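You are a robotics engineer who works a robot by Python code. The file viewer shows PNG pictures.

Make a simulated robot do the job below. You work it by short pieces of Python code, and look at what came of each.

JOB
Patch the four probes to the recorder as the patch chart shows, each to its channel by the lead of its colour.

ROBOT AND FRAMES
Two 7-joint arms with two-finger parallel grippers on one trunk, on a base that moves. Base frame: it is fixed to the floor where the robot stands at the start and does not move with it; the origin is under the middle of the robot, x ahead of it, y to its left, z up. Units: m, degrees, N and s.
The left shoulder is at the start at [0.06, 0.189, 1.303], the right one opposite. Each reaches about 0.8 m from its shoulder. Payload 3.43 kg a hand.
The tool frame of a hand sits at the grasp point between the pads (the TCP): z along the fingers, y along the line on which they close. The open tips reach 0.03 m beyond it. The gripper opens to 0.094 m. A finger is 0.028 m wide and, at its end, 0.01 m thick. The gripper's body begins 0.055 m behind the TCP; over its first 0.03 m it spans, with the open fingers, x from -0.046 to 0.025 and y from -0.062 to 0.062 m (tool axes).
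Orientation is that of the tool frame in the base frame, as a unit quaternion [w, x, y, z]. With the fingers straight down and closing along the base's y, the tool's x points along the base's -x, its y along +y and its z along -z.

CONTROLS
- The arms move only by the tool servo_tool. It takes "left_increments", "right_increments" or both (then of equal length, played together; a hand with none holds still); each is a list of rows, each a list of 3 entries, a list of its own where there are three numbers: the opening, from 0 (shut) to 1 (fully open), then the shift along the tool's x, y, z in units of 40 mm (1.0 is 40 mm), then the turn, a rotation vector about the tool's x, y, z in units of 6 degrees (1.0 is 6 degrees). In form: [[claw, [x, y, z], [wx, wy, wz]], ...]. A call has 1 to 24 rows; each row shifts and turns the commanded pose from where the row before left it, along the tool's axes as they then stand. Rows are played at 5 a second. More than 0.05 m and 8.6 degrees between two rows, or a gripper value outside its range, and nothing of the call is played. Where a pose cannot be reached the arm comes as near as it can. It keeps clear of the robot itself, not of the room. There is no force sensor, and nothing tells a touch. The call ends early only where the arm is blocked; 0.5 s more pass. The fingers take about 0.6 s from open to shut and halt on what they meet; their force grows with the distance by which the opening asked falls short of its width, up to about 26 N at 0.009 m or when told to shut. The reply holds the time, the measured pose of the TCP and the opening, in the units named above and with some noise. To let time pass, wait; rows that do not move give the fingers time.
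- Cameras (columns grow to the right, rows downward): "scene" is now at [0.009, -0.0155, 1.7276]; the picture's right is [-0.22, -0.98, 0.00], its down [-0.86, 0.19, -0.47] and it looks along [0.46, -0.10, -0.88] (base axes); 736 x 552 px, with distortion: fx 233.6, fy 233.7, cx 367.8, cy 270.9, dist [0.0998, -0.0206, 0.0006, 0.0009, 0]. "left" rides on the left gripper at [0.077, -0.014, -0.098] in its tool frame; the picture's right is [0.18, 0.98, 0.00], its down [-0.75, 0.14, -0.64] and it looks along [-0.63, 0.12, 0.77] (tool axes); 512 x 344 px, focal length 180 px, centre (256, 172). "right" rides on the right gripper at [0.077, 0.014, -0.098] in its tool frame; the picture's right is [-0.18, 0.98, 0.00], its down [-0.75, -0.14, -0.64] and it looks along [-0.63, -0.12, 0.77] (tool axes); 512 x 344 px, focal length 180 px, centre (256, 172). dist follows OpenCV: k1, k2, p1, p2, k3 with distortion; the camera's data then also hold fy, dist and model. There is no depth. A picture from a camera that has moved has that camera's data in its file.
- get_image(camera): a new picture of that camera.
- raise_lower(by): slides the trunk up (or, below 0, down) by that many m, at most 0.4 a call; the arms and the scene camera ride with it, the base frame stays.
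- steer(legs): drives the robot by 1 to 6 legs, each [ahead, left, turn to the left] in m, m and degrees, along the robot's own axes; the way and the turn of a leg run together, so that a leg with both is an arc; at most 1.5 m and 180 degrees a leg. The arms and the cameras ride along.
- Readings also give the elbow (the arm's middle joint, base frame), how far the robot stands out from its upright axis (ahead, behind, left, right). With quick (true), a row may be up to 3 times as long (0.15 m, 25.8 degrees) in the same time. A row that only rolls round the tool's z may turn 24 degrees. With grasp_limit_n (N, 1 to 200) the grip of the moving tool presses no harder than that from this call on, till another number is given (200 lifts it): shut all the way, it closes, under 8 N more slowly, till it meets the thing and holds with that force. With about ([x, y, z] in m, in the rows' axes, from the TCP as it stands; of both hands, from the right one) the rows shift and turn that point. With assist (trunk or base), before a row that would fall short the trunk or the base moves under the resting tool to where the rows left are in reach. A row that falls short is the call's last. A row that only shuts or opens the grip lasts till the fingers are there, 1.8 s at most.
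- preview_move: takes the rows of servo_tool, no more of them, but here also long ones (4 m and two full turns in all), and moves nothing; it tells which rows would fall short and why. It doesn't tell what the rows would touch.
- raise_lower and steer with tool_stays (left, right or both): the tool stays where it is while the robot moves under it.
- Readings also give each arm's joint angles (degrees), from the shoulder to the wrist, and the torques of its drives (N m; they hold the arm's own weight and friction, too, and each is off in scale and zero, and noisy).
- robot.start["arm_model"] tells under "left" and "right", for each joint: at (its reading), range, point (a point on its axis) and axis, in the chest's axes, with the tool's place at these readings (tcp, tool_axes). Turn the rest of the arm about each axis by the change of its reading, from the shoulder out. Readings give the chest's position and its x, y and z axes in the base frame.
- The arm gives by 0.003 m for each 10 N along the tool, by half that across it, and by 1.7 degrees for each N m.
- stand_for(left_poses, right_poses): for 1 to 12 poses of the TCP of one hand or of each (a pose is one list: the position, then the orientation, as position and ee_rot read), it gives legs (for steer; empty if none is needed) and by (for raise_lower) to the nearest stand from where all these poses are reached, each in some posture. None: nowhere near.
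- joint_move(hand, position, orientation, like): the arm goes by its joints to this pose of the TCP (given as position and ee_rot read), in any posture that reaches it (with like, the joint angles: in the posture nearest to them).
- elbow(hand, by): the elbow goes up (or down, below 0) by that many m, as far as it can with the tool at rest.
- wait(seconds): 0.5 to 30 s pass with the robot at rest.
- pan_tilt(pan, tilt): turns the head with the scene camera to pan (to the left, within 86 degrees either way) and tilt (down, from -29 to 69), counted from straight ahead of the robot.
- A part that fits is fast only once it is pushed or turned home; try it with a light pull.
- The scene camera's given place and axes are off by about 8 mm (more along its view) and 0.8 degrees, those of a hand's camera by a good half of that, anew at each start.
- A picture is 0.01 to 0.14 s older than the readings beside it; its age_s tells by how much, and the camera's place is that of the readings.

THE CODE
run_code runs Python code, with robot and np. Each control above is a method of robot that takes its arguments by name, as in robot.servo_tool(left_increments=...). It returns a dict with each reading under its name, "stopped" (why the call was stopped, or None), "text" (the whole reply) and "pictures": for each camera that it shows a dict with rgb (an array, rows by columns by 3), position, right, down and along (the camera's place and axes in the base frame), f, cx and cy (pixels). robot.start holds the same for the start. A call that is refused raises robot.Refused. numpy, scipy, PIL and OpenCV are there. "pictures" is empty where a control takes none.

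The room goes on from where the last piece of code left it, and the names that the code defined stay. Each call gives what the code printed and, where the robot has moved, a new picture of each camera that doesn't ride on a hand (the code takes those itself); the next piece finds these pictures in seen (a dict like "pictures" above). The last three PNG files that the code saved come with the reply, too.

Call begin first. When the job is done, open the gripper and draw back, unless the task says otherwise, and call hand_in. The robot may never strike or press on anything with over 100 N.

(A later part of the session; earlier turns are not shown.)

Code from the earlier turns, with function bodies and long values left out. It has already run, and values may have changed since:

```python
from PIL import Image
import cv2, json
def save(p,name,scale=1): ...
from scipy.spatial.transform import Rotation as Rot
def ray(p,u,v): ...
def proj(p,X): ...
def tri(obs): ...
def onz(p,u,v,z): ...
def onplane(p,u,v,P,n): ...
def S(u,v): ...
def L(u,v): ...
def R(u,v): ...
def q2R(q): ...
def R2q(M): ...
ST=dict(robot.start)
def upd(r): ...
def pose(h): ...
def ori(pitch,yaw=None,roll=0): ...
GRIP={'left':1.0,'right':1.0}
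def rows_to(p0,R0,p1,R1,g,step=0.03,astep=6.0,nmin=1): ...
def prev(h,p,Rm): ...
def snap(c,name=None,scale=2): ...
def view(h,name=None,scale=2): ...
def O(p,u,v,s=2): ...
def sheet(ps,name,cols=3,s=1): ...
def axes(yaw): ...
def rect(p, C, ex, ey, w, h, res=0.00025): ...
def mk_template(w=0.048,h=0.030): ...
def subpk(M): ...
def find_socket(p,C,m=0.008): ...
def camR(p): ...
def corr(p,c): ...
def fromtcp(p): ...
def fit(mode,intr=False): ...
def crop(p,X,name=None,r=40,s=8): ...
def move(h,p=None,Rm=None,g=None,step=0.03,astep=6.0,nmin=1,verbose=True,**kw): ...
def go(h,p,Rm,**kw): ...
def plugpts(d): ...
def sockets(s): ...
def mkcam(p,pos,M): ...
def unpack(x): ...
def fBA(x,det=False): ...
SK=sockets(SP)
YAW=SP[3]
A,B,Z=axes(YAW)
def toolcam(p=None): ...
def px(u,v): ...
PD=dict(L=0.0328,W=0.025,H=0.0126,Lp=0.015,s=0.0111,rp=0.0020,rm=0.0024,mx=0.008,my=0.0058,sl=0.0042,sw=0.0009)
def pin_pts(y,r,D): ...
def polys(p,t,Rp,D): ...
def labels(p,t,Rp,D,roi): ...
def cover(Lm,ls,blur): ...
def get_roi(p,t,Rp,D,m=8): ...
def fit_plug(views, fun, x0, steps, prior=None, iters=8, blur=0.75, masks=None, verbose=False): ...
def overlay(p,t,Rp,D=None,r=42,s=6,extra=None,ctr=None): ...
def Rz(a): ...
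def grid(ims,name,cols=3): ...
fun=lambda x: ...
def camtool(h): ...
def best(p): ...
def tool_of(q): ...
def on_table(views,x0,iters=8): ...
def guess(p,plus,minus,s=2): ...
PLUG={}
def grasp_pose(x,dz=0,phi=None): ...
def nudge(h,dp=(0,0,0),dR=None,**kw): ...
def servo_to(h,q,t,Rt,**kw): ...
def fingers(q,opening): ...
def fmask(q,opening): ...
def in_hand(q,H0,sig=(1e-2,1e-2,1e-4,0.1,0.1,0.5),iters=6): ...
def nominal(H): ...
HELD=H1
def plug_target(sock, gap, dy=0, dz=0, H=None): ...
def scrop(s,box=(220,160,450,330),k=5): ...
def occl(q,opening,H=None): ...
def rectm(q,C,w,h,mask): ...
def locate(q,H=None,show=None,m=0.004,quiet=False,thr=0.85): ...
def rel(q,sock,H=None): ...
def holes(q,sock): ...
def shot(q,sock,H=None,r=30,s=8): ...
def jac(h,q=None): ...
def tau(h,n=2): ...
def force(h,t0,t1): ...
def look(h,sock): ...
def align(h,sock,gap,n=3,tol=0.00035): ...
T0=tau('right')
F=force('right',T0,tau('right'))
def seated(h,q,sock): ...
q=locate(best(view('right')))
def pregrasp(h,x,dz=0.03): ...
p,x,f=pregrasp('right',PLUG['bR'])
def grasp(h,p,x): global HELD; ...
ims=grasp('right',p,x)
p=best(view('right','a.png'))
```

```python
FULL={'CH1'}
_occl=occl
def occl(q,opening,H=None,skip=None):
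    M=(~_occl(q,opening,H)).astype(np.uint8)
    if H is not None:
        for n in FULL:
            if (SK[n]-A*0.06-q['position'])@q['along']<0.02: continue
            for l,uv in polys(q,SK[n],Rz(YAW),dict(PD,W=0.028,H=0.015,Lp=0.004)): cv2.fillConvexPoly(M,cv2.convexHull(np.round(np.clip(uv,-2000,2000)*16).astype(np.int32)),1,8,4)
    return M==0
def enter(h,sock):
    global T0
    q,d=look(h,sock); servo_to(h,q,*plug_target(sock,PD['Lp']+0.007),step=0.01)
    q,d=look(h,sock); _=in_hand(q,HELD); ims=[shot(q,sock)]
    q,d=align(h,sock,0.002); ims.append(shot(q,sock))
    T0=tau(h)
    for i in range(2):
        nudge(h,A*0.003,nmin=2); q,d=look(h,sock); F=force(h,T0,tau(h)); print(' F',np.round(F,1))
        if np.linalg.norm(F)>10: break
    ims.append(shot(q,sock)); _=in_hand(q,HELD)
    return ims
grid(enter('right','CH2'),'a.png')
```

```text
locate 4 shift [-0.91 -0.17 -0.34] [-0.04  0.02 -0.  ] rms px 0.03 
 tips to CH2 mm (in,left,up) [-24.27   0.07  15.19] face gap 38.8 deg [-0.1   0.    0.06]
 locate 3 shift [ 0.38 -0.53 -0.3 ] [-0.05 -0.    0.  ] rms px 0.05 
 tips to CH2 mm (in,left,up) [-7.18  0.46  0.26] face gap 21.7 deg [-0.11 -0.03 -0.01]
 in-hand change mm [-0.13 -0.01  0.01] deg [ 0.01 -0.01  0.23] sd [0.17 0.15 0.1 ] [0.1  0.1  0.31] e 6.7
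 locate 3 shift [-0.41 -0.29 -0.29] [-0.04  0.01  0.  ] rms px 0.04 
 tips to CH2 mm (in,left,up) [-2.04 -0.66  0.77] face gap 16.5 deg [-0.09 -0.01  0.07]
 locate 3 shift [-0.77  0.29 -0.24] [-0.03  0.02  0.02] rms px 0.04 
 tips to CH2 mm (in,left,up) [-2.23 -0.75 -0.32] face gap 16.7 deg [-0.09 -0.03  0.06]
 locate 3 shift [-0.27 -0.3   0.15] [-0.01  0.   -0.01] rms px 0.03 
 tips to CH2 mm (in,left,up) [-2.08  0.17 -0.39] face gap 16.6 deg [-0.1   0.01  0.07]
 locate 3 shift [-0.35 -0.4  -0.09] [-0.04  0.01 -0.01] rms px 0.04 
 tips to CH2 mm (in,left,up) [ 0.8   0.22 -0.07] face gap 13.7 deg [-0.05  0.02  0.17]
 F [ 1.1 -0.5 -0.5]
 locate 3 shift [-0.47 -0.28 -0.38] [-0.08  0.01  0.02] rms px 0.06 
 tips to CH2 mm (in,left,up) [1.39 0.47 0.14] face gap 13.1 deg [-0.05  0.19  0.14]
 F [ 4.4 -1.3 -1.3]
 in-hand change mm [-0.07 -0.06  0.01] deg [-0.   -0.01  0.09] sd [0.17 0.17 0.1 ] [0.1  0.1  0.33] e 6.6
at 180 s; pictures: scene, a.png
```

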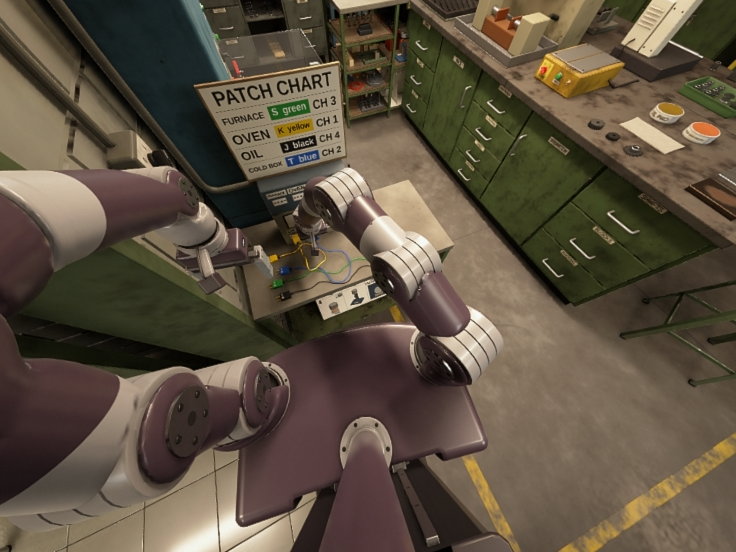

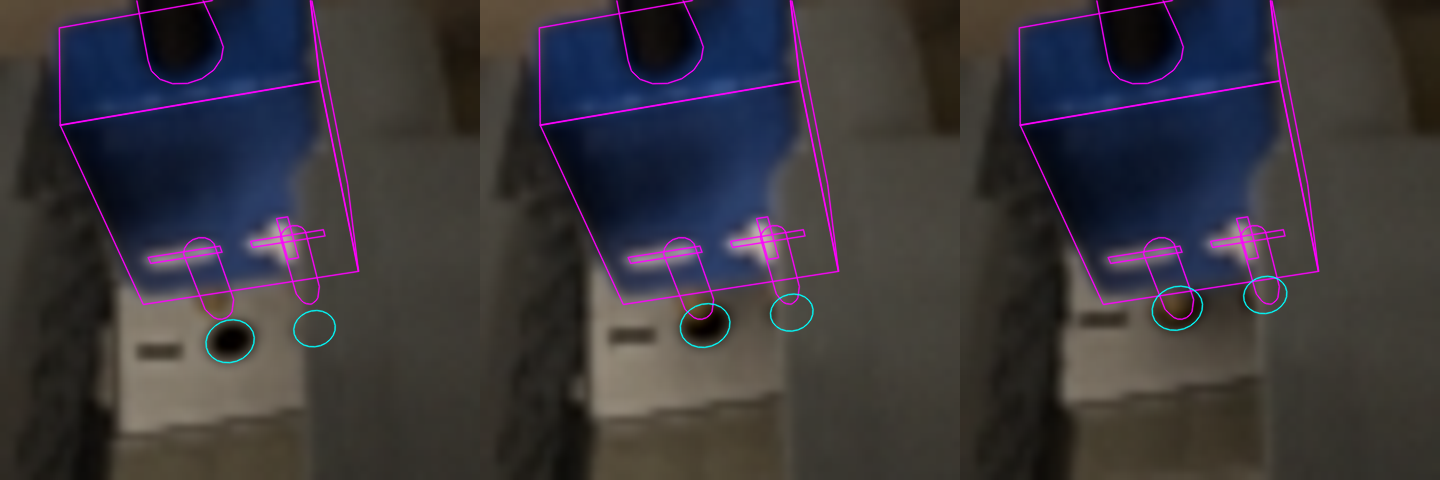

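```python
def push(h,sock,steps,fmax=17):
    for dx in steps:
        nudge(h,A*dx,nmin=2); q=locate(best(view(h)),HELD,quiet=True); d,a=rel(q,sock); F=force(h,T0,tau(h,1)); print('   F',np.round(F,1))
        if F[0]>(fmax if d[0]>0.011 else 13) or np.linalg.norm(F)>25: break
    return q,d,F
nudge('right',B*0.0004+Z*0.0004)
q,d,F=push('right','CH2',[0.002,0.002,0.003,0.003])
_=in_hand(q,HELD); grid([shot(q,'CH2')],'a.png',1)
```

```text
tips to CH2 mm (in,left,up) [4.49 0.56 0.77] face gap 10.0 deg [-0.14  0.08  0.07]
   F [ 3.3 -0.3 -0.5]
 tips to CH2 mm (in,left,up) [7.3  0.6  0.79] face gap 7.2 deg [-0.15  0.04  0.08]
   F [ 2.9 -0.1 -1.5]
 tips to CH2 mm (in,left,up) [8.31 0.63 0.73] face gap 6.2 deg [-0.25  0.23 -0.06]
   F [ 5.4  0.5 -1.8]
 tips to CH2 mm (in,left,up) [9.5  0.65 0.73] face gap 5.0 deg [-0.24  0.39  0.1 ]
   F [ 8.2 -0.8 -1.6]
 in-hand change mm [-0.02 -0.05  0.03] deg [-0.01 -0.01  0.12] sd [0.18 0.19 0.1 ] [0.1  0.1  0.35] e 6.1
at 187 s; pictures: scene, a.png
```

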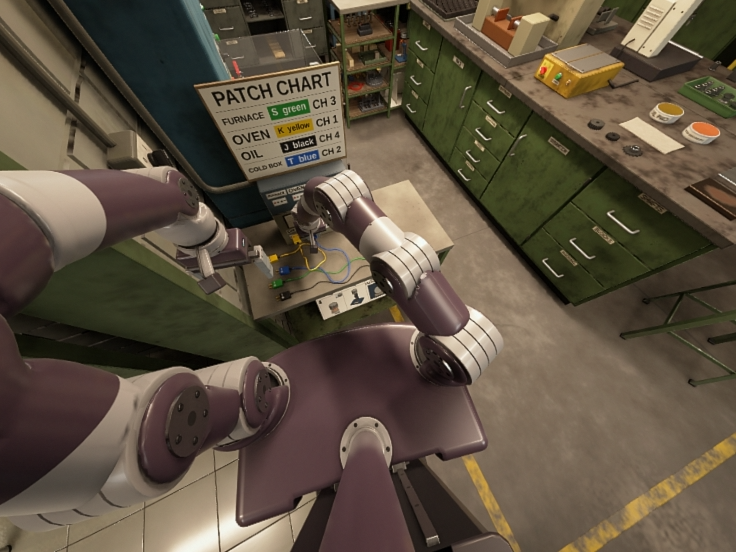

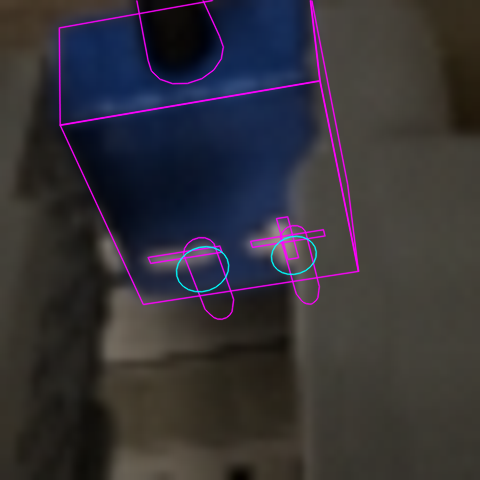

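```python
def finish(h,sock,steps=(0.003,0.003,0.002,0.002,0.002,0.002,0.002,0.002)):
    q,d,F=push(h,sock,steps,16)
    if d[0]<0.0125 or F[0]<14: print('NOT HOME?'); return False
    nudge(h,-A*(F[0]/1900+0.0015),nmin=2); q=locate(best(view(h)),HELD,quiet=True); print('light pull'); d2,a=rel(q,sock); F=force(h,T0,tau(h,1)); print('   F',np.round(F,1))
    nudge(h,A*(5-F[0])/1900,nmin=2); q=locate(best(view(h)),HELD,quiet=True); d2,a=rel(q,sock); F=force(h,T0,tau(h,1)); print('   F',np.round(F,1))
    _=in_hand(q,HELD)
    move(h,g=0.38,nmin=2,verbose=False); FULL.add(sock)
    nudge(h,-A*0.008+Z*0.02,step=0.008); nudge(h,-A*0.01+Z*0.02,step=0.01)
    return True
if finish('right','CH2'):
    go('right',SK['CH4']-A*0.06+Z*0.075,ori(22,25))
    q=locate(best(view('right','a.png'))); grid([seated('right',q,'CH2'),seated('right',q,'CH1')],'b.png',2)
```

```text
tips to CH2 mm (in,left,up) [13.09  0.55  0.78] face gap 1.4 deg [-0.13  0.13  0.12]
   F [ 7.1 -1.  -2.9]
 tips to CH2 mm (in,left,up) [13.77  0.6   0.75] face gap 0.7 deg [-0.27  0.56  0.14]
   F [10.1 -0.1 -1.7]
 tips to CH2 mm (in,left,up) [13.83  0.63  0.69] face gap 0.7 deg [-0.34  0.77  0.06]
   F [13.1  0.7 -0.9]
 tips to CH2 mm (in,left,up) [13.83  0.61  0.65] face gap 0.7 deg [-0.28  0.94  0.09]
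   F [16.3 -0.9 -0.2]
light pull
 tips to CH2 mm (in,left,up) [13.79  0.6   0.75] face gap 0.7 deg [ 0.03 -0.02  0.03]
   F [ 2.5  1.3 -1.9]
 tips to CH2 mm (in,left,up) [13.78  0.6   0.75] face gap 0.7 deg [ 0.04 -0.01  0.02]
   F [ 2.9  1.2 -1.7]
 in-hand change mm [ 0.04 -0.06  0.03] deg [-0.   -0.02  0.1 ] sd [0.19 0.19 0.1 ] [0.1  0.1  0.35] e 5.8
right at [ 0.5748 -0.0636  0.9451] err mm [1.5 2.1 3.6] deg [ 0.01 -0.46  0.29] open 0.036 q [-11.7, 49.3, 9.1, 88.1, 23.2, 12.6, -35.4]
 locate 7 shift [ 0.38 -0.77 -0.45] [-0.01  0.02 -0.04] rms px 0.10 
 seated CH2 mm (in,left,up) [-0.49  0.06  0.01] [ 0.1 -0.3  0.8] e 6.8
 seated CH1 mm (in,left,up) [-0.27  0.03 -0.  ] [ 1.  -0.7  0.3] e 7.5
at 202 s; pictures: scene, a.png, b.png
```

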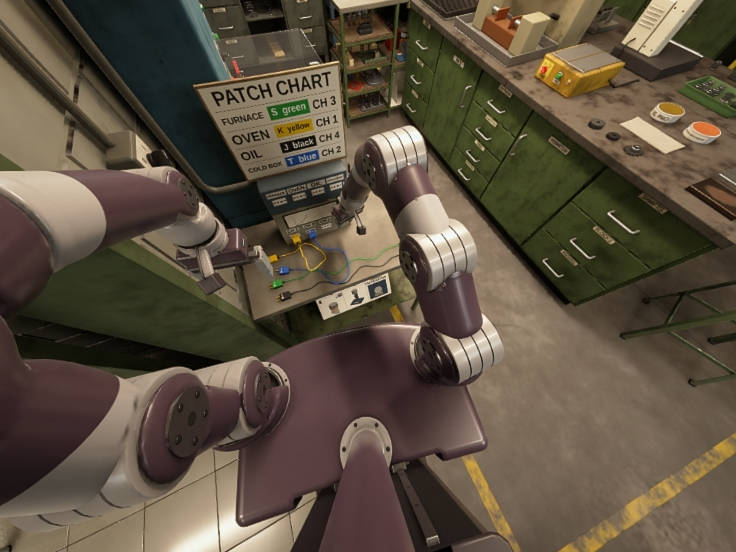

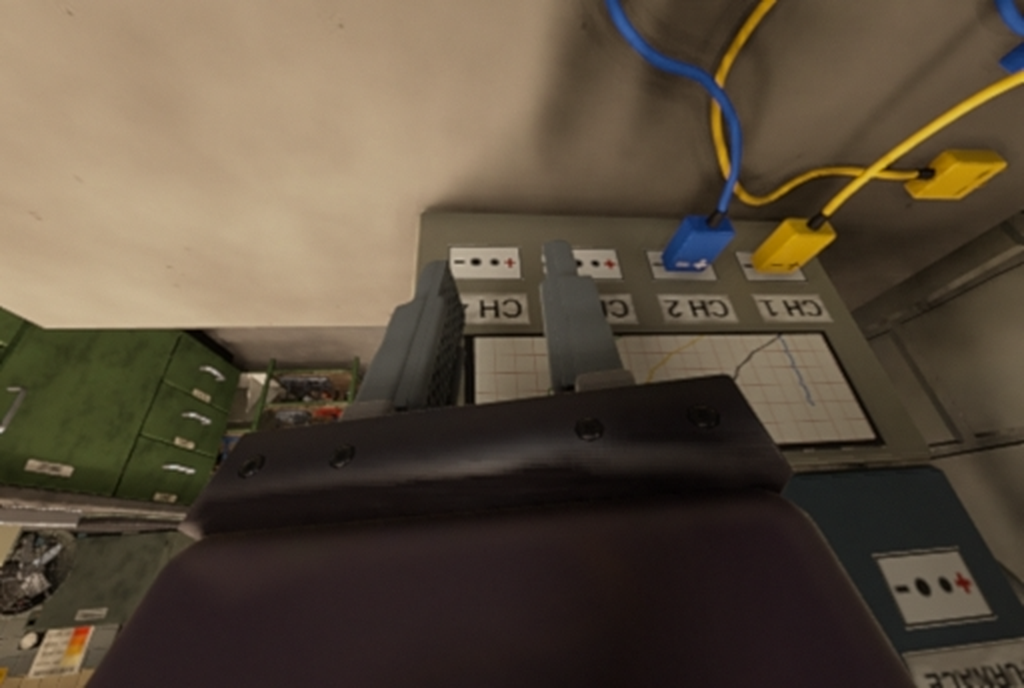

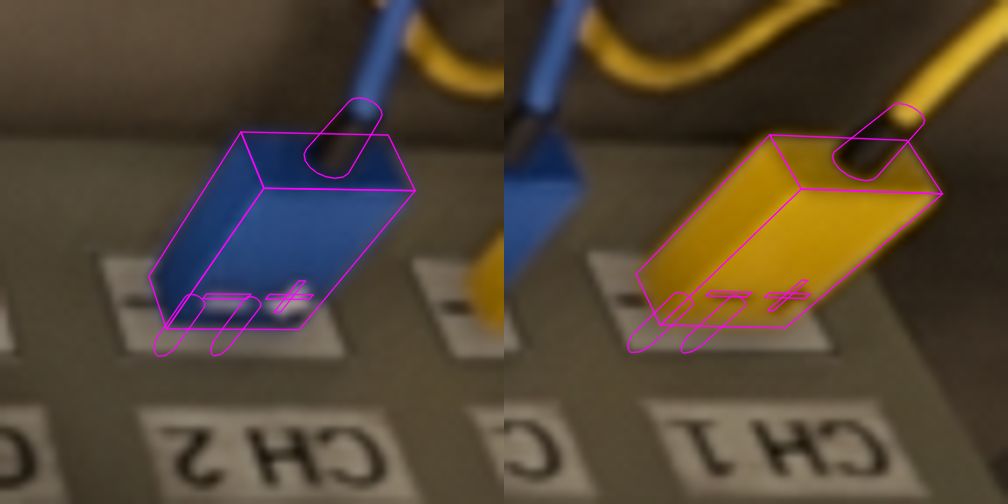

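```python
go('right',[0.53,-0.2,0.96],ori(22,-30))
p,x,f=pregrasp('right',PLUG['gR']); grid([overlay(p,*f,r=36,s=7)],'b.png',1); save(p,'a.png',2)
```

```text
right at [ 0.5336 -0.1992  0.9594] err mm [ 3.6  0.8 -0.6] deg [-0.41 -0.21  0.18] open 0.036 q [-4.1, 30.3, 31.7, 87.1, -46.5, 17.2, 77.0]
right at [ 0.5061 -0.2735  0.8897] err mm [ 1.9 -1.3  0.7] deg [0.08 0.2  0.25] open 0.0341 q [1.0, 41.0, 39.4, 69.3, -41.9, 33.6, 116.3]
[  0.509   -0.3022 -81.2558   0.8298] 5.646172976470297
at 208 s; pictures: scene, b.png, a.png
```

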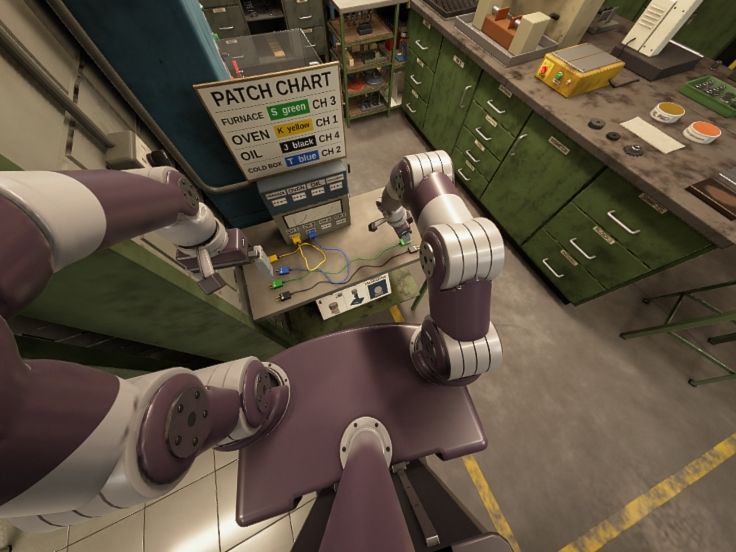

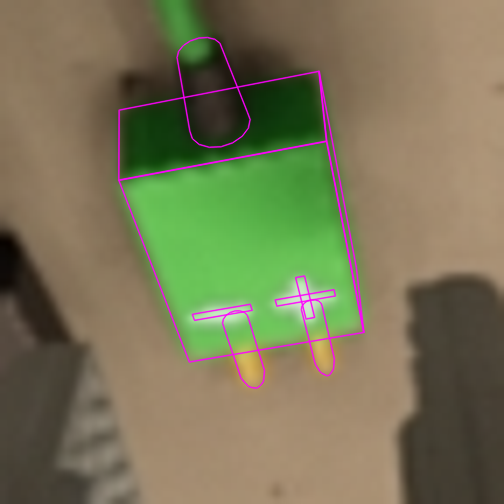

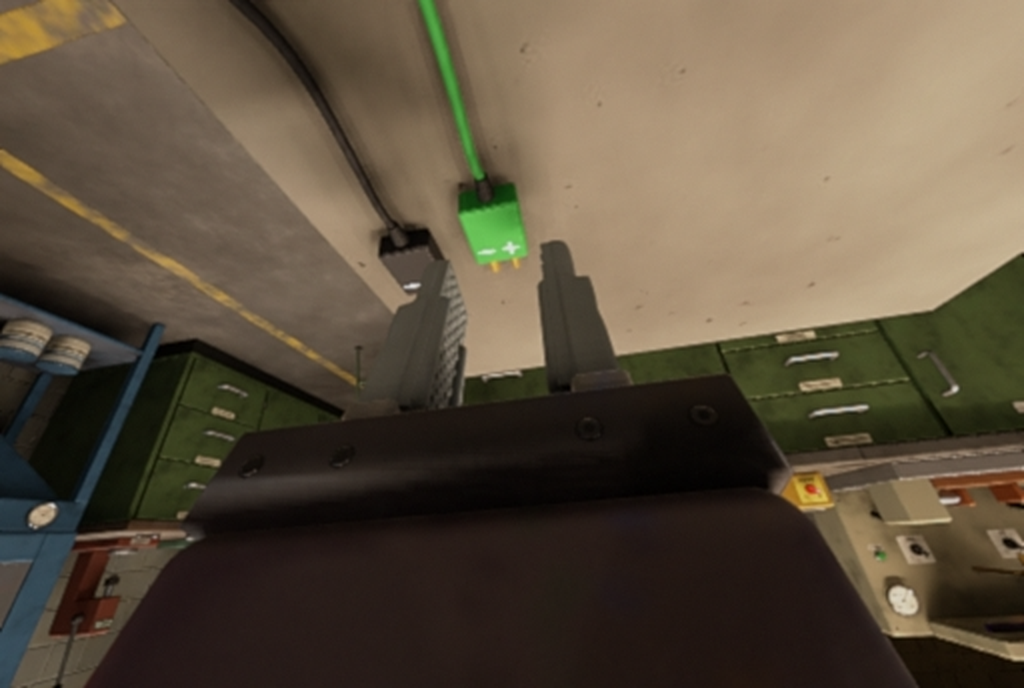

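```python
ims=grasp('right',p,x); grid(ims,'b.png')
HELD=nominal(HELD); HELD=(HELD[0]+HELD[1]@[0,0,-0.0005],HELD[1])
go('right',[0.53,-0.21,0.92],ori(22,-35),step=0.02)
go('right',*plug_target('CH4',0.05,dy=-0.04,dz=0.03),step=0.02)
go('right',*plug_target('CH3',0.04,dz=0.015),step=0.02)
p=best(view('right','a.png'))
```

```text
[  0.5091  -0.3023 -81.3191   0.8298] e 6.5 plug in tool [-0.0135  0.0007  0.0507] [ 0.5035 -0.2714  0.8717]
[  0.5093  -0.3019 -81.8427   0.8298] e 6.7 plug in tool [-0.0165 -0.0004  0.0369] [ 0.5055 -0.273   0.8578]
right at [ 0.5054 -0.2717  0.858 ] err mm [ 2.1 -0.3 -0.3] deg [-0.13 -0.41  0.02] open 0.0252 q [0.8, 45.4, 40.8, 65.5, -44.4, 32.1, 119.8]
z 0.8578201702577296 0.8576265815618902
 in-hand change mm [0.63 0.34 0.  ] deg [ 0.   -0.03  0.02] sd [0.16 0.12 0.1 ] [0.1  0.1  0.26] e 6.3
 in-hand change mm [ 0.38 -0.   -0.  ] deg [ 0.01 -0.02 -0.03] sd [0.14 0.13 0.1 ] [0.1  0.1  0.26] e 6.3
[-0.0175  0.0003  0.0372] 0.0252
right at [ 0.5325 -0.2088  0.9193] err mm [ 2.5  1.2 -0.7] deg [-0.19  0.08  0.12] open 0.0248 q [-3.5, 34.0, 37.9, 79.8, -52.8, 17.3, 87.8]
right at [ 0.5613 -0.1076  0.9253] err mm [0.8 1.  0.4] deg [-0.09 -0.12  0.02] open 0.0248 q [-9.1, 58.4, -8.6, 104.0, 4.4, 4.0, -5.4]
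right at [ 0.5543 -0.0052  0.9102] err mm [1.9 1.3 0.3] deg [-0.09 -0.12  0.02] open 0.0248 q [-22.2, 60.4, -4.0, 94.8, -32.7, 8.4, 43.6]
at 220 s; pictures: scene, b.png, a.png
```

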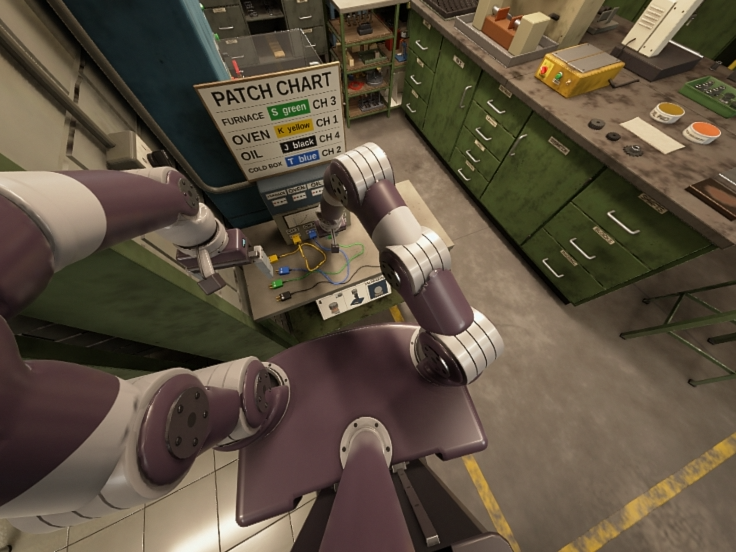

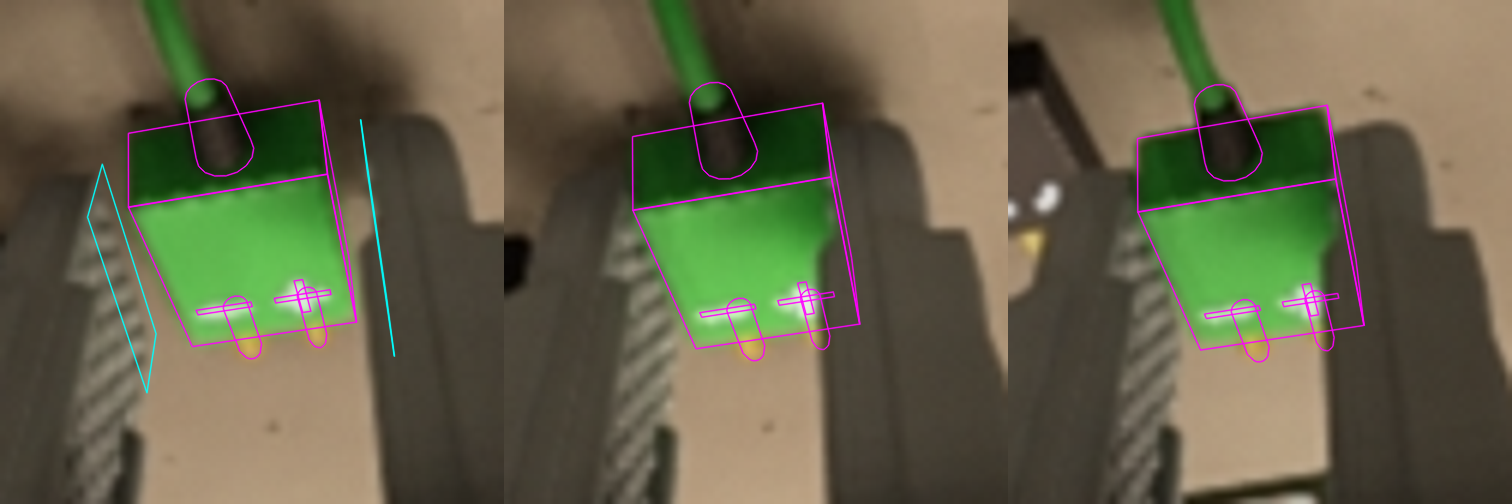

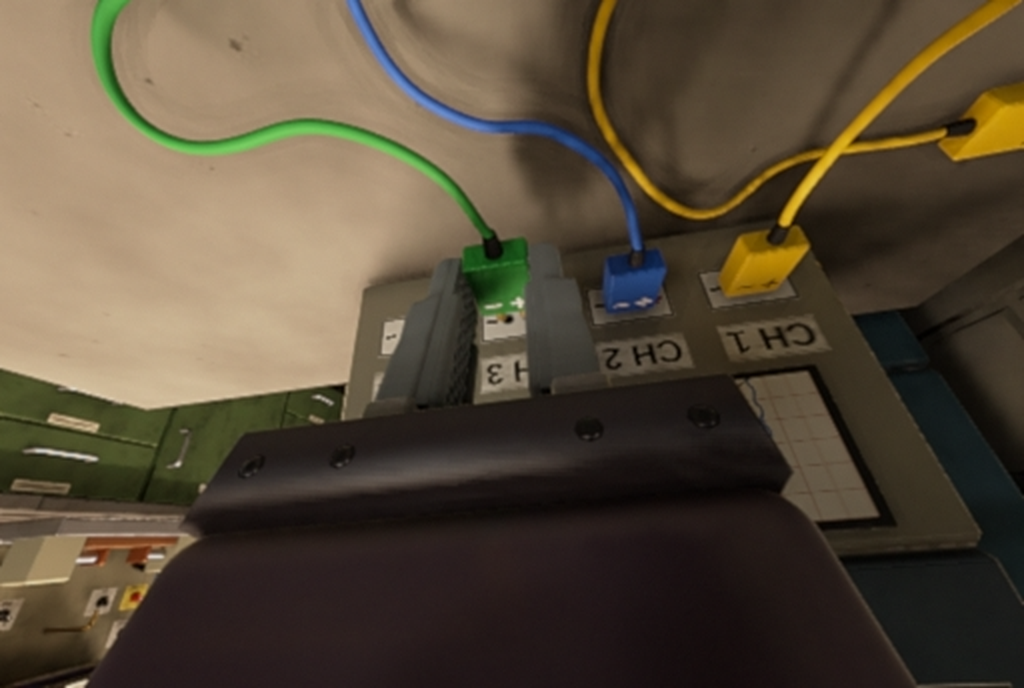

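```python
grid(enter('right','CH3'),'a.png')
```

```text
locate 4 shift [-0.41 -0.02 -0.24] [0.01 0.02 0.01] rms px 0.04 
 tips to CH3 mm (in,left,up) [-23.9    0.98  15.2 ] face gap 38.4 deg [-0.08 -0.07  0.04]
 locate 3 shift [ 0.32 -0.1   0.56] [ 0.02 -0.01 -0.01] rms px 0.06 
 tips to CH3 mm (in,left,up) [-6.93 -0.3  -0.94] face gap 21.4 deg [-0.09 -0.06 -0.03]
 in-hand change mm [0.36 0.24 0.04] deg [0.   0.01 0.08] sd [0.16 0.15 0.1 ] [0.1  0.1  0.29] e 6.7
 locate 3 shift [-0.51 -0.84 -0.22] [-0.    0.02  0.  ] rms px 0.08 
 tips to CH3 mm (in,left,up) [-1.    0.09 -0.01] face gap 15.5 deg [-0.1  -0.04  0.06]
 locate 5 shift [-0.09 -0.17 -0.37] [-0.02  0.01 -0.  ] rms px 0.04 
 tips to CH3 mm (in,left,up) [ 0.85 -0.19  0.21] face gap 13.7 deg [-0.08  0.03  0.06]
 F [ 0.7 -0.3 -0.3]
 locate 5 shift [-0.34  0.17 -0.35] [-0.02  0.01  0.02] rms px 0.05 
 tips to CH3 mm (in,left,up) [3.43 0.34 1.04] face gap 11.1 deg [ 0.   -0.09  0.12]
 F [ 2.2 -1.7 -1.3]
 in-hand change mm [0.51 0.2  0.02] deg [-0.01 -0.01  0.08] sd [0.17 0.15 0.1 ] [0.1  0.1  0.29] e 6.4
at 229 s; pictures: scene, a.png
```

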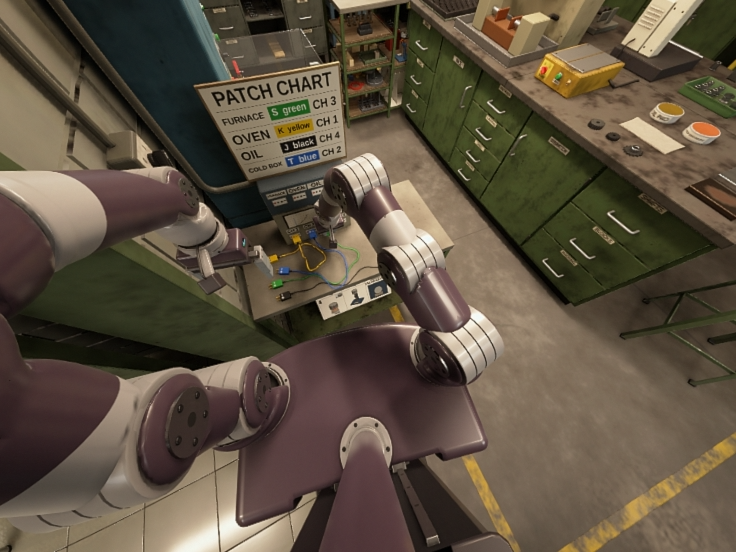

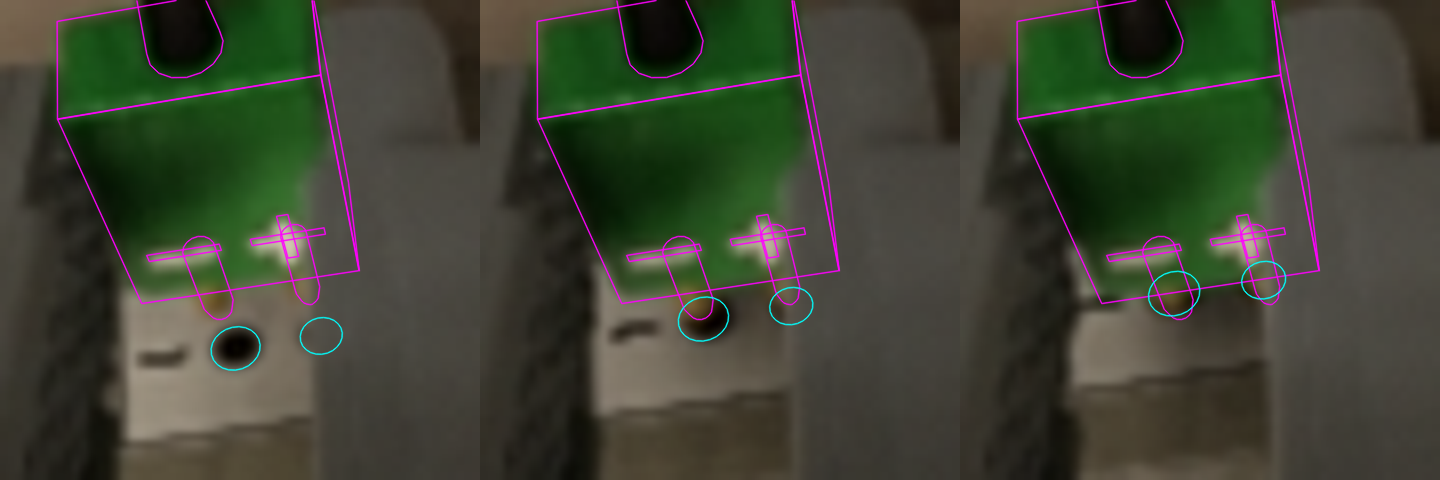

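```python
def finish(h,sock,steps=(0.003,)*6+(0.002,)*8,up=True):
    q,d,F=push(h,sock,steps,16)
    if d[0]<0.0120 or F[0]<14: print('NOT HOME?'); return False
    nudge(h,-A*(F[0]/1750+0.0028),nmin=2); q=locate(best(view(h)),HELD,quiet=True); print('light pull'); d2,a=rel(q,sock); F=force(h,T0,tau(h,1)); print('   F',np.round(F,1))
    nudge(h,A*0.008,nmin=2); q=locate(best(view(h)),HELD,quiet=True); d2,a=rel(q,sock); F=force(h,T0,tau(h,1)); print('   F',np.round(F,1))
    nudge(h,-A*0.003,nmin=2)
    _=in_hand(q,HELD)
    move(h,g=0.38,nmin=2,verbose=False); FULL.add(sock)
    nudge(h,-A*0.008+Z*0.02,step=0.008); nudge(h,-A*0.01+Z*0.02,step=0.01)
    return True
nudge('right',B*0.0003+Z*0.0006)
if finish('right','CH3'):
    go('right',SK['CH4']-A*0.06+Z*0.075-B*0.05,ori(22,25))
    q=locate(best(view('right','a.png'))); grid([seated('right',q,n) for n in('CH3','CH2','CH1')],'b.png',3)
```

```text
tips to CH3 mm (in,left,up) [6.03 0.26 1.03] face gap 8.5 deg [-0.03  0.14  0.11]
   F [ 2.1 -0.9  0.9]
 tips to CH3 mm (in,left,up) [7.57 0.36 1.02] face gap 6.9 deg [-0.12  0.25  0.02]
   F [ 3.9  0.2 -0.1]
 tips to CH3 mm (in,left,up) [8.93 0.38 1.04] face gap 5.6 deg [-0.07  0.45  0.03]
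   F [ 6.8 -0.4  0.4]
 tips to CH3 mm (in,left,up) [9.91 0.31 1.01] face gap 4.6 deg [-0.07  0.6   0.12]
   F [ 9.  -1.9  0.8]
 tips to CH3 mm (in,left,up) [13.71  0.19  0.9 ] face gap 0.8 deg [-0.05  0.51  0.1 ]
   F [ 7.7 -0.9  2.2]
 tips to CH3 mm (in,left,up) [13.75  0.14  0.87] face gap 0.7 deg [-0.18  0.91  0.08]
   F [13.9 -0.4  2.5]
 tips to CH3 mm (in,left,up) [13.79  0.06  0.71] face gap 0.7 deg [-0.14  0.92  0.09]
   F [15.8 -1.2  0.7]
 tips to CH3 mm (in,left,up) [13.91  0.08  0.18] face gap 0.6 deg [-0.23  1.26 -0.04]
   F [20.3 -2.   3.7]
light pull
 tips to CH3 mm (in,left,up) [13.8   0.01  0.23] face gap 0.7 deg [ 0.   -0.21  0.08]
   F [-4.9 -0.6  1.5]
 tips to CH3 mm (in,left,up) [13.91 -0.01  0.19] face gap 0.6 deg [-0.12  0.58  0.02]
   F [ 8.8 -1.5  1.6]
 in-hand change mm [0.84 0.13 0.02] deg [-0.01 -0.02  0.02] sd [0.19 0.17 0.1 ] [0.1  0.1  0.32] e 5.7
right at [ 0.5866 -0.1165  0.9399] err mm [ 4.5 -1.6 -1.6] deg [-0.06 -0.47  0.05] open 0.0359 q [-5.1, 56.0, -2.8, 94.2, 32.9, 13.4, -50.9]
 locate 5 shift [-0.95  0.19  0.47] [-0.   -0.08  0.02] rms px 0.09 
 seated CH3 mm (in,left,up) [0.15 0.14 0.01] [ 0.1 -1.   0.4] e 6.6
 seated CH2 mm (in,left,up) [0.18 0.22 0.04] [ 0.3 -1.   0.1] e 7.5
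 seated CH1 mm (in,left,up) [-0.4   0.11  0.02] [ 1.  -0.9  0.4] e 7.6
at 252 s; pictures: scene, a.png, b.png
```

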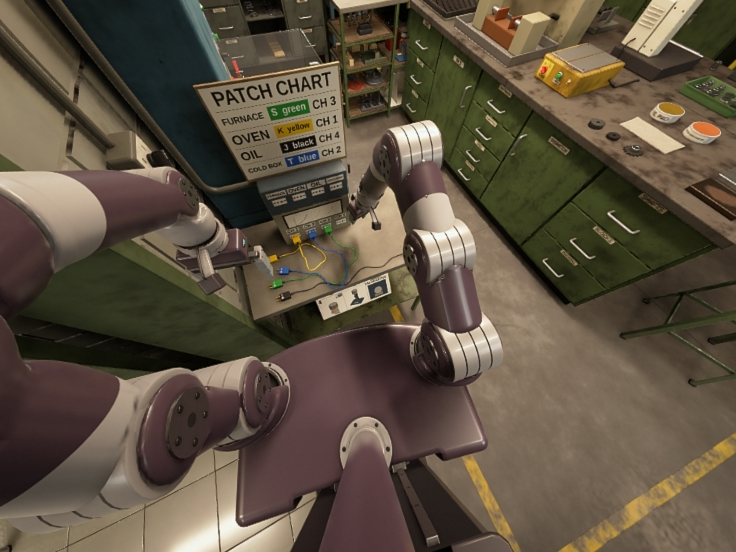

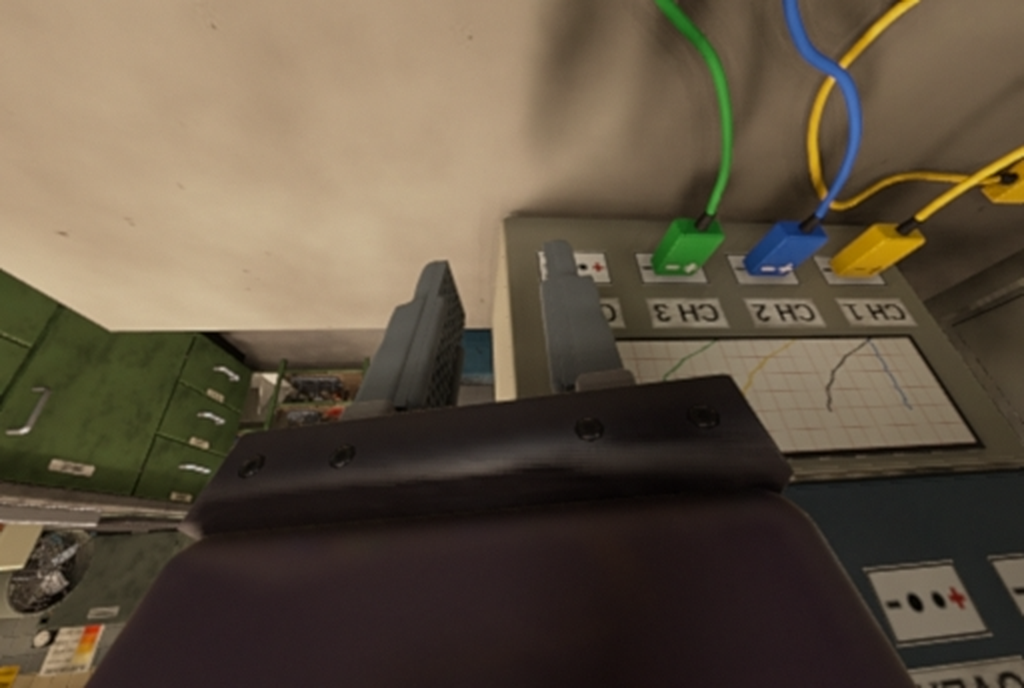

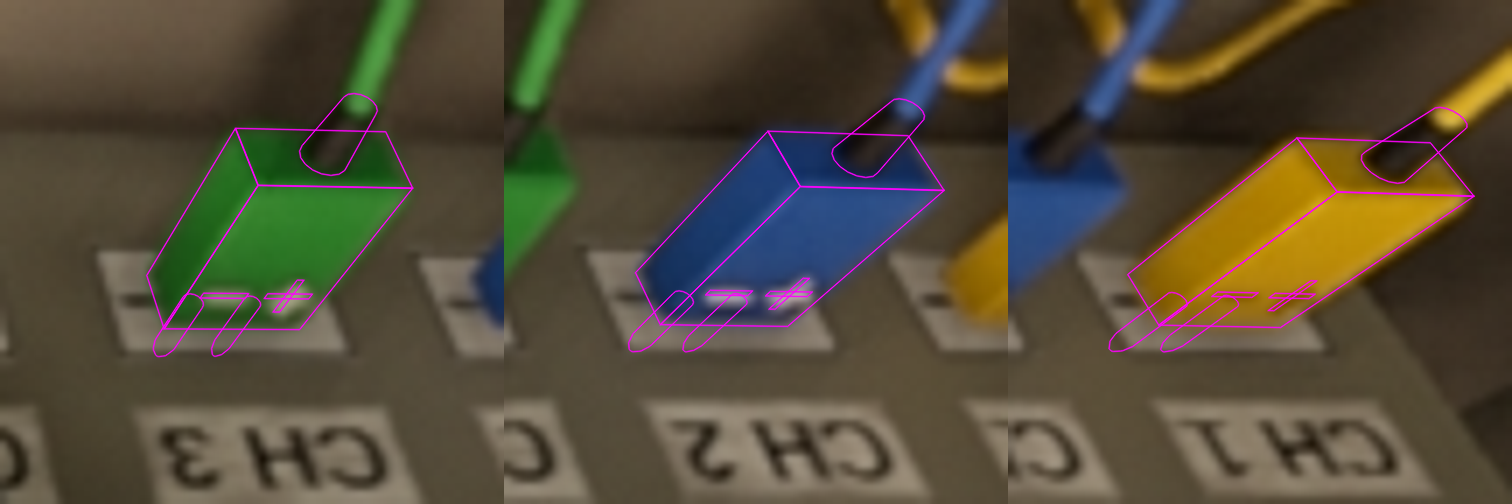

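```python
go('right',[0.51,-0.22,0.96],ori(22,-30))
p,x,f=pregrasp('right',PLUG['kR']); grid([overlay(p,*f,r=36,s=7)],'b.png',1); save(p,'a.png',2)
```

```text
right at [ 0.512  -0.22    0.9606] err mm [2.  0.  0.6] deg [-0.07 -0.44  0.  ] open 0.0359 q [-1.2, 30.4, 26.6, 96.7, -59.5, 13.2, 88.3]
right at [ 0.4642 -0.2944  0.8888] err mm [ 1.5  0.  -0.2] deg [-0.08 -0.17  0.06] open 0.0343 q [4.3, 37.0, 39.8, 81.2, -54.5, 26.7, 126.7]
[  0.468   -0.3239 -79.8973   0.8298] 6.288940160728566
at 257 s; pictures: scene, b.png, a.png
```

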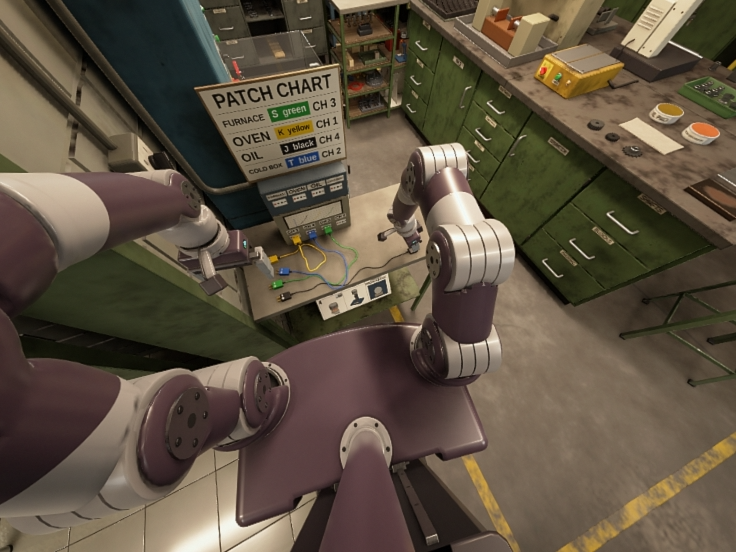

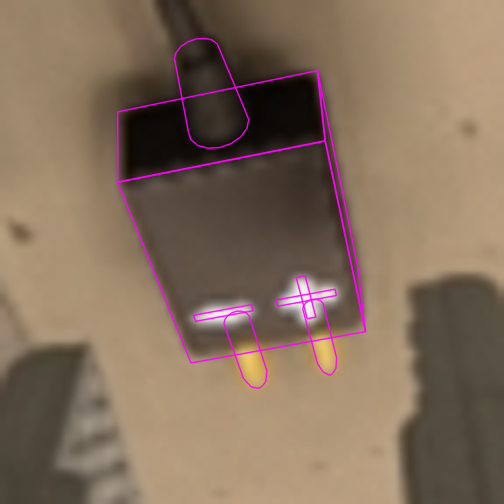

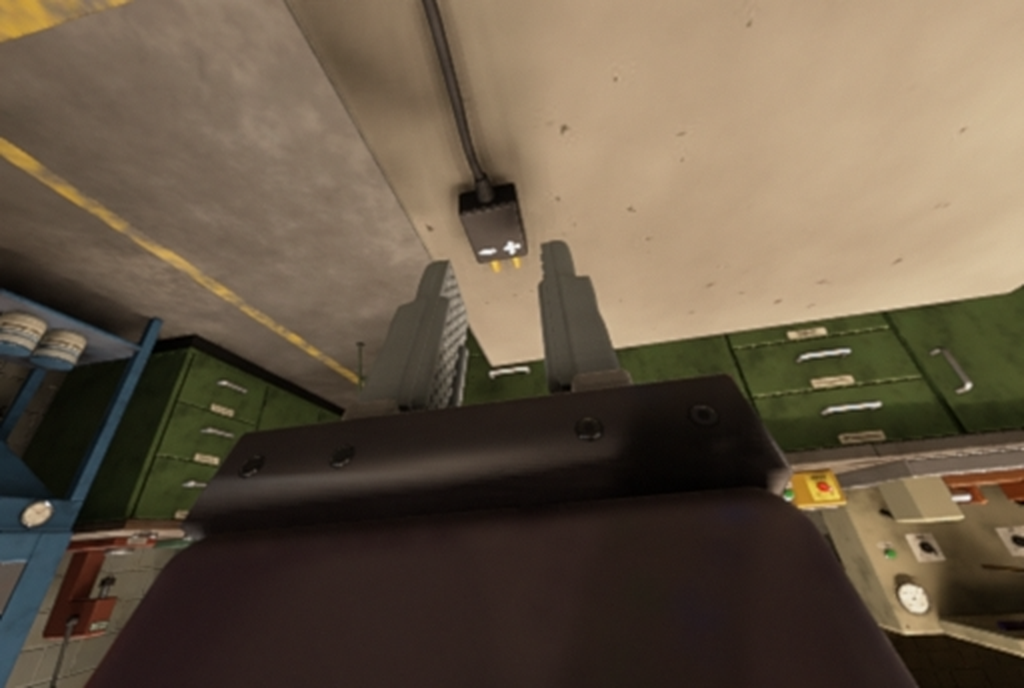

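```python
ims=grasp('right',p,x); grid(ims,'b.png')
HELD=nominal(HELD); HELD=(HELD[0]+HELD[1]@[0,0,-0.0007],HELD[1])
go('right',[0.54,-0.23,0.91],ori(22,-45),step=0.02)
go('right',*plug_target('CH4',0.045,dy=-0.06,dz=0.02),step=0.02)
go('right',*plug_target('CH4',0.04,dz=0.015),step=0.02)
p=best(view('right','a.png'))
```

```text
[  0.4677  -0.3235 -80.5536   0.8297] e 6.9 plug in tool [-0.0122  0.0004  0.0485] [ 0.4622 -0.2946  0.8701]
[  0.4677  -0.3242 -81.3379   0.8298] e 7.0 plug in tool [-0.0178 -0.001   0.0406] [ 0.4633 -0.2927  0.8607]
right at [ 0.4636 -0.2917  0.8613] err mm [ 2.3 -0.   1.1] deg [-0.23 -0.17  0.09] open 0.025 q [4.0, 40.7, 42.3, 77.1, -57.6, 25.7, 130.1]
z 0.8606924485765111 0.8606357003323228
 in-hand change mm [0.11 0.27 0.03] deg [-0.01 -0.02  0.15] sd [0.16 0.12 0.1 ] [0.1  0.1  0.27] e 7.1
 in-hand change mm [0.23 0.18 0.01] deg [-0.   -0.03  0.13] sd [0.13 0.11 0.09] [0.1  0.1  0.23] e 7.3
[-0.0181  0.0005  0.0406] 0.025
right at [ 0.542  -0.2299  0.9088] err mm [ 2.   0.1 -1.2] deg [-0.47 -0.28 -0.1 ] open 0.025 q [-1.9, 41.7, 30.6, 79.5, -53.8, 20.3, 96.6]
right at [ 0.5685 -0.1272  0.9177] err mm [ 1.4  0.5 -0.3] deg [-0.17 -0.34 -0.11] open 0.025 q [-6.5, 63.2, -13.4, 104.6, 18.9, 3.5, -22.2]
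right at [ 0.5633 -0.0678  0.9124] err mm [ 1.9 -0.  -0.6] deg [ 0.04 -0.32  0.05] open 0.025 q [-14.1, 63.4, -12.7, 102.8, -20.8, 4.5, 24.5]
at 269 s; pictures: scene, b.png, a.png
```

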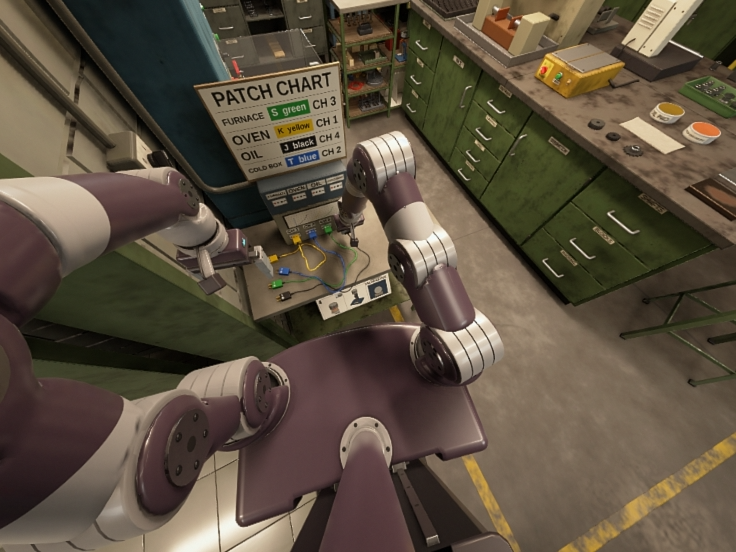

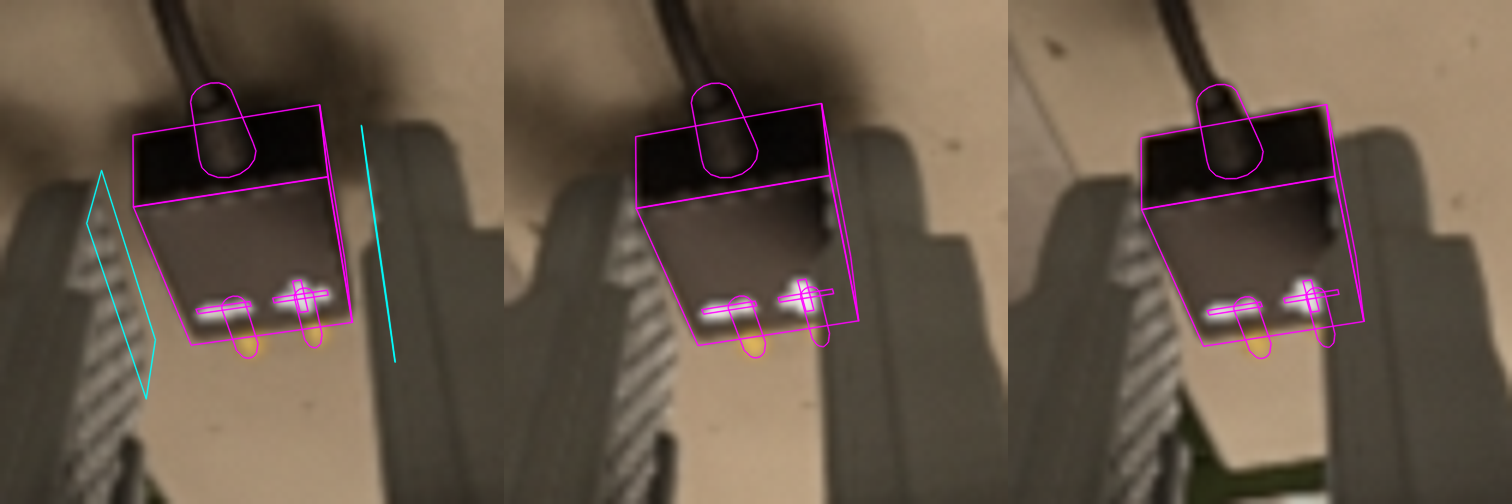

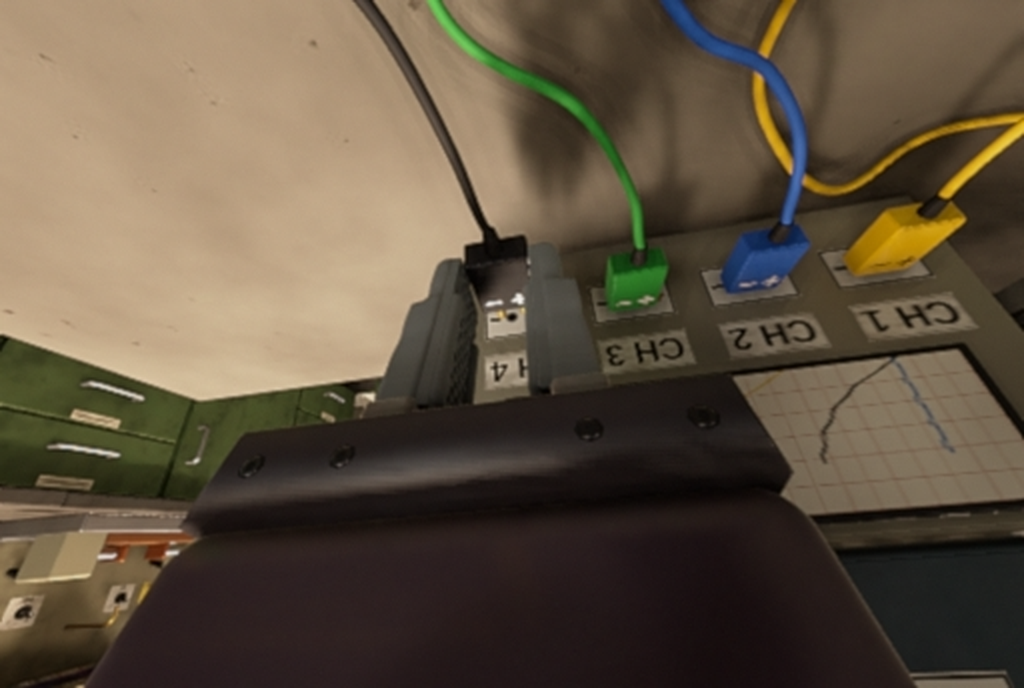

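```python
grid(enter('right','CH4'),'a.png')
```

```text
locate 5 shift [-0.59 -0.8  -0.49] [-0.01  0.03 -0.01] rms px 0.04 
 tips to CH4 mm (in,left,up) [-23.79  -1.12  14.24] face gap 38.3 deg [-0.07 -0.22 -0.01]
 locate 5 shift [-0.47  0.4  -0.17] [0.   0.02 0.04] rms px 0.04 
 tips to CH4 mm (in,left,up) [-6.47  1.2  -0.23] face gap 21.0 deg [-0.14 -0.04 -0.09]
 in-hand change mm [0.56 0.26 0.05] deg [-0.01 -0.01  0.16] sd [0.14 0.14 0.09] [0.1  0.1  0.28] e 7.1
 locate 5 shift [-0.63  0.09 -0.37] [0.02 0.03 0.02] rms px 0.06 
 tips to CH4 mm (in,left,up) [-2.03  0.47 -0.32] face gap 16.5 deg [-0.17 -0.04 -0.09]
 locate 6 shift [ 1.08 -0.76 -0.19] [-0.02  0.   -0.02] rms px 0.07 
 tips to CH4 mm (in,left,up) [-2.16 -0.45  0.62] face gap 16.7 deg [0.06 0.4  0.46]
 locate 5 shift [ 0.86  0.51 -0.34] [-0.01  0.01 -0.01] rms px 0.06 
 tips to CH4 mm (in,left,up) [-1.95  0.19 -0.24] face gap 16.4 deg [ 0.32 -0.15 -0.02]
 locate 5 shift [ 0.05 -0.43 -0.03] [-0.02  0.01  0.  ] rms px 0.06 
 tips to CH4 mm (in,left,up) [ 1.19  0.16 -0.7 ] face gap 13.3 deg [ 0.32 -0.13 -0.01]
 F [ 0.1  0.  -0. ]
 locate 5 shift [-0.28 -0.11 -0.15] [-0.    0.02  0.02] rms px 0.06 
 tips to CH4 mm (in,left,up) [ 3.53  0.09 -0.01] face gap 11.0 deg [ 0.29 -0.07 -0.07]
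 F [0.8 0.3 0.8]
 in-hand change mm [0.75 0.08 0.06] deg [-0.01 -0.04  0.21] sd [0.14 0.14 0.1 ] [0.1  0.1  0.29] e 6.6
at 280 s; pictures: scene, a.png
```

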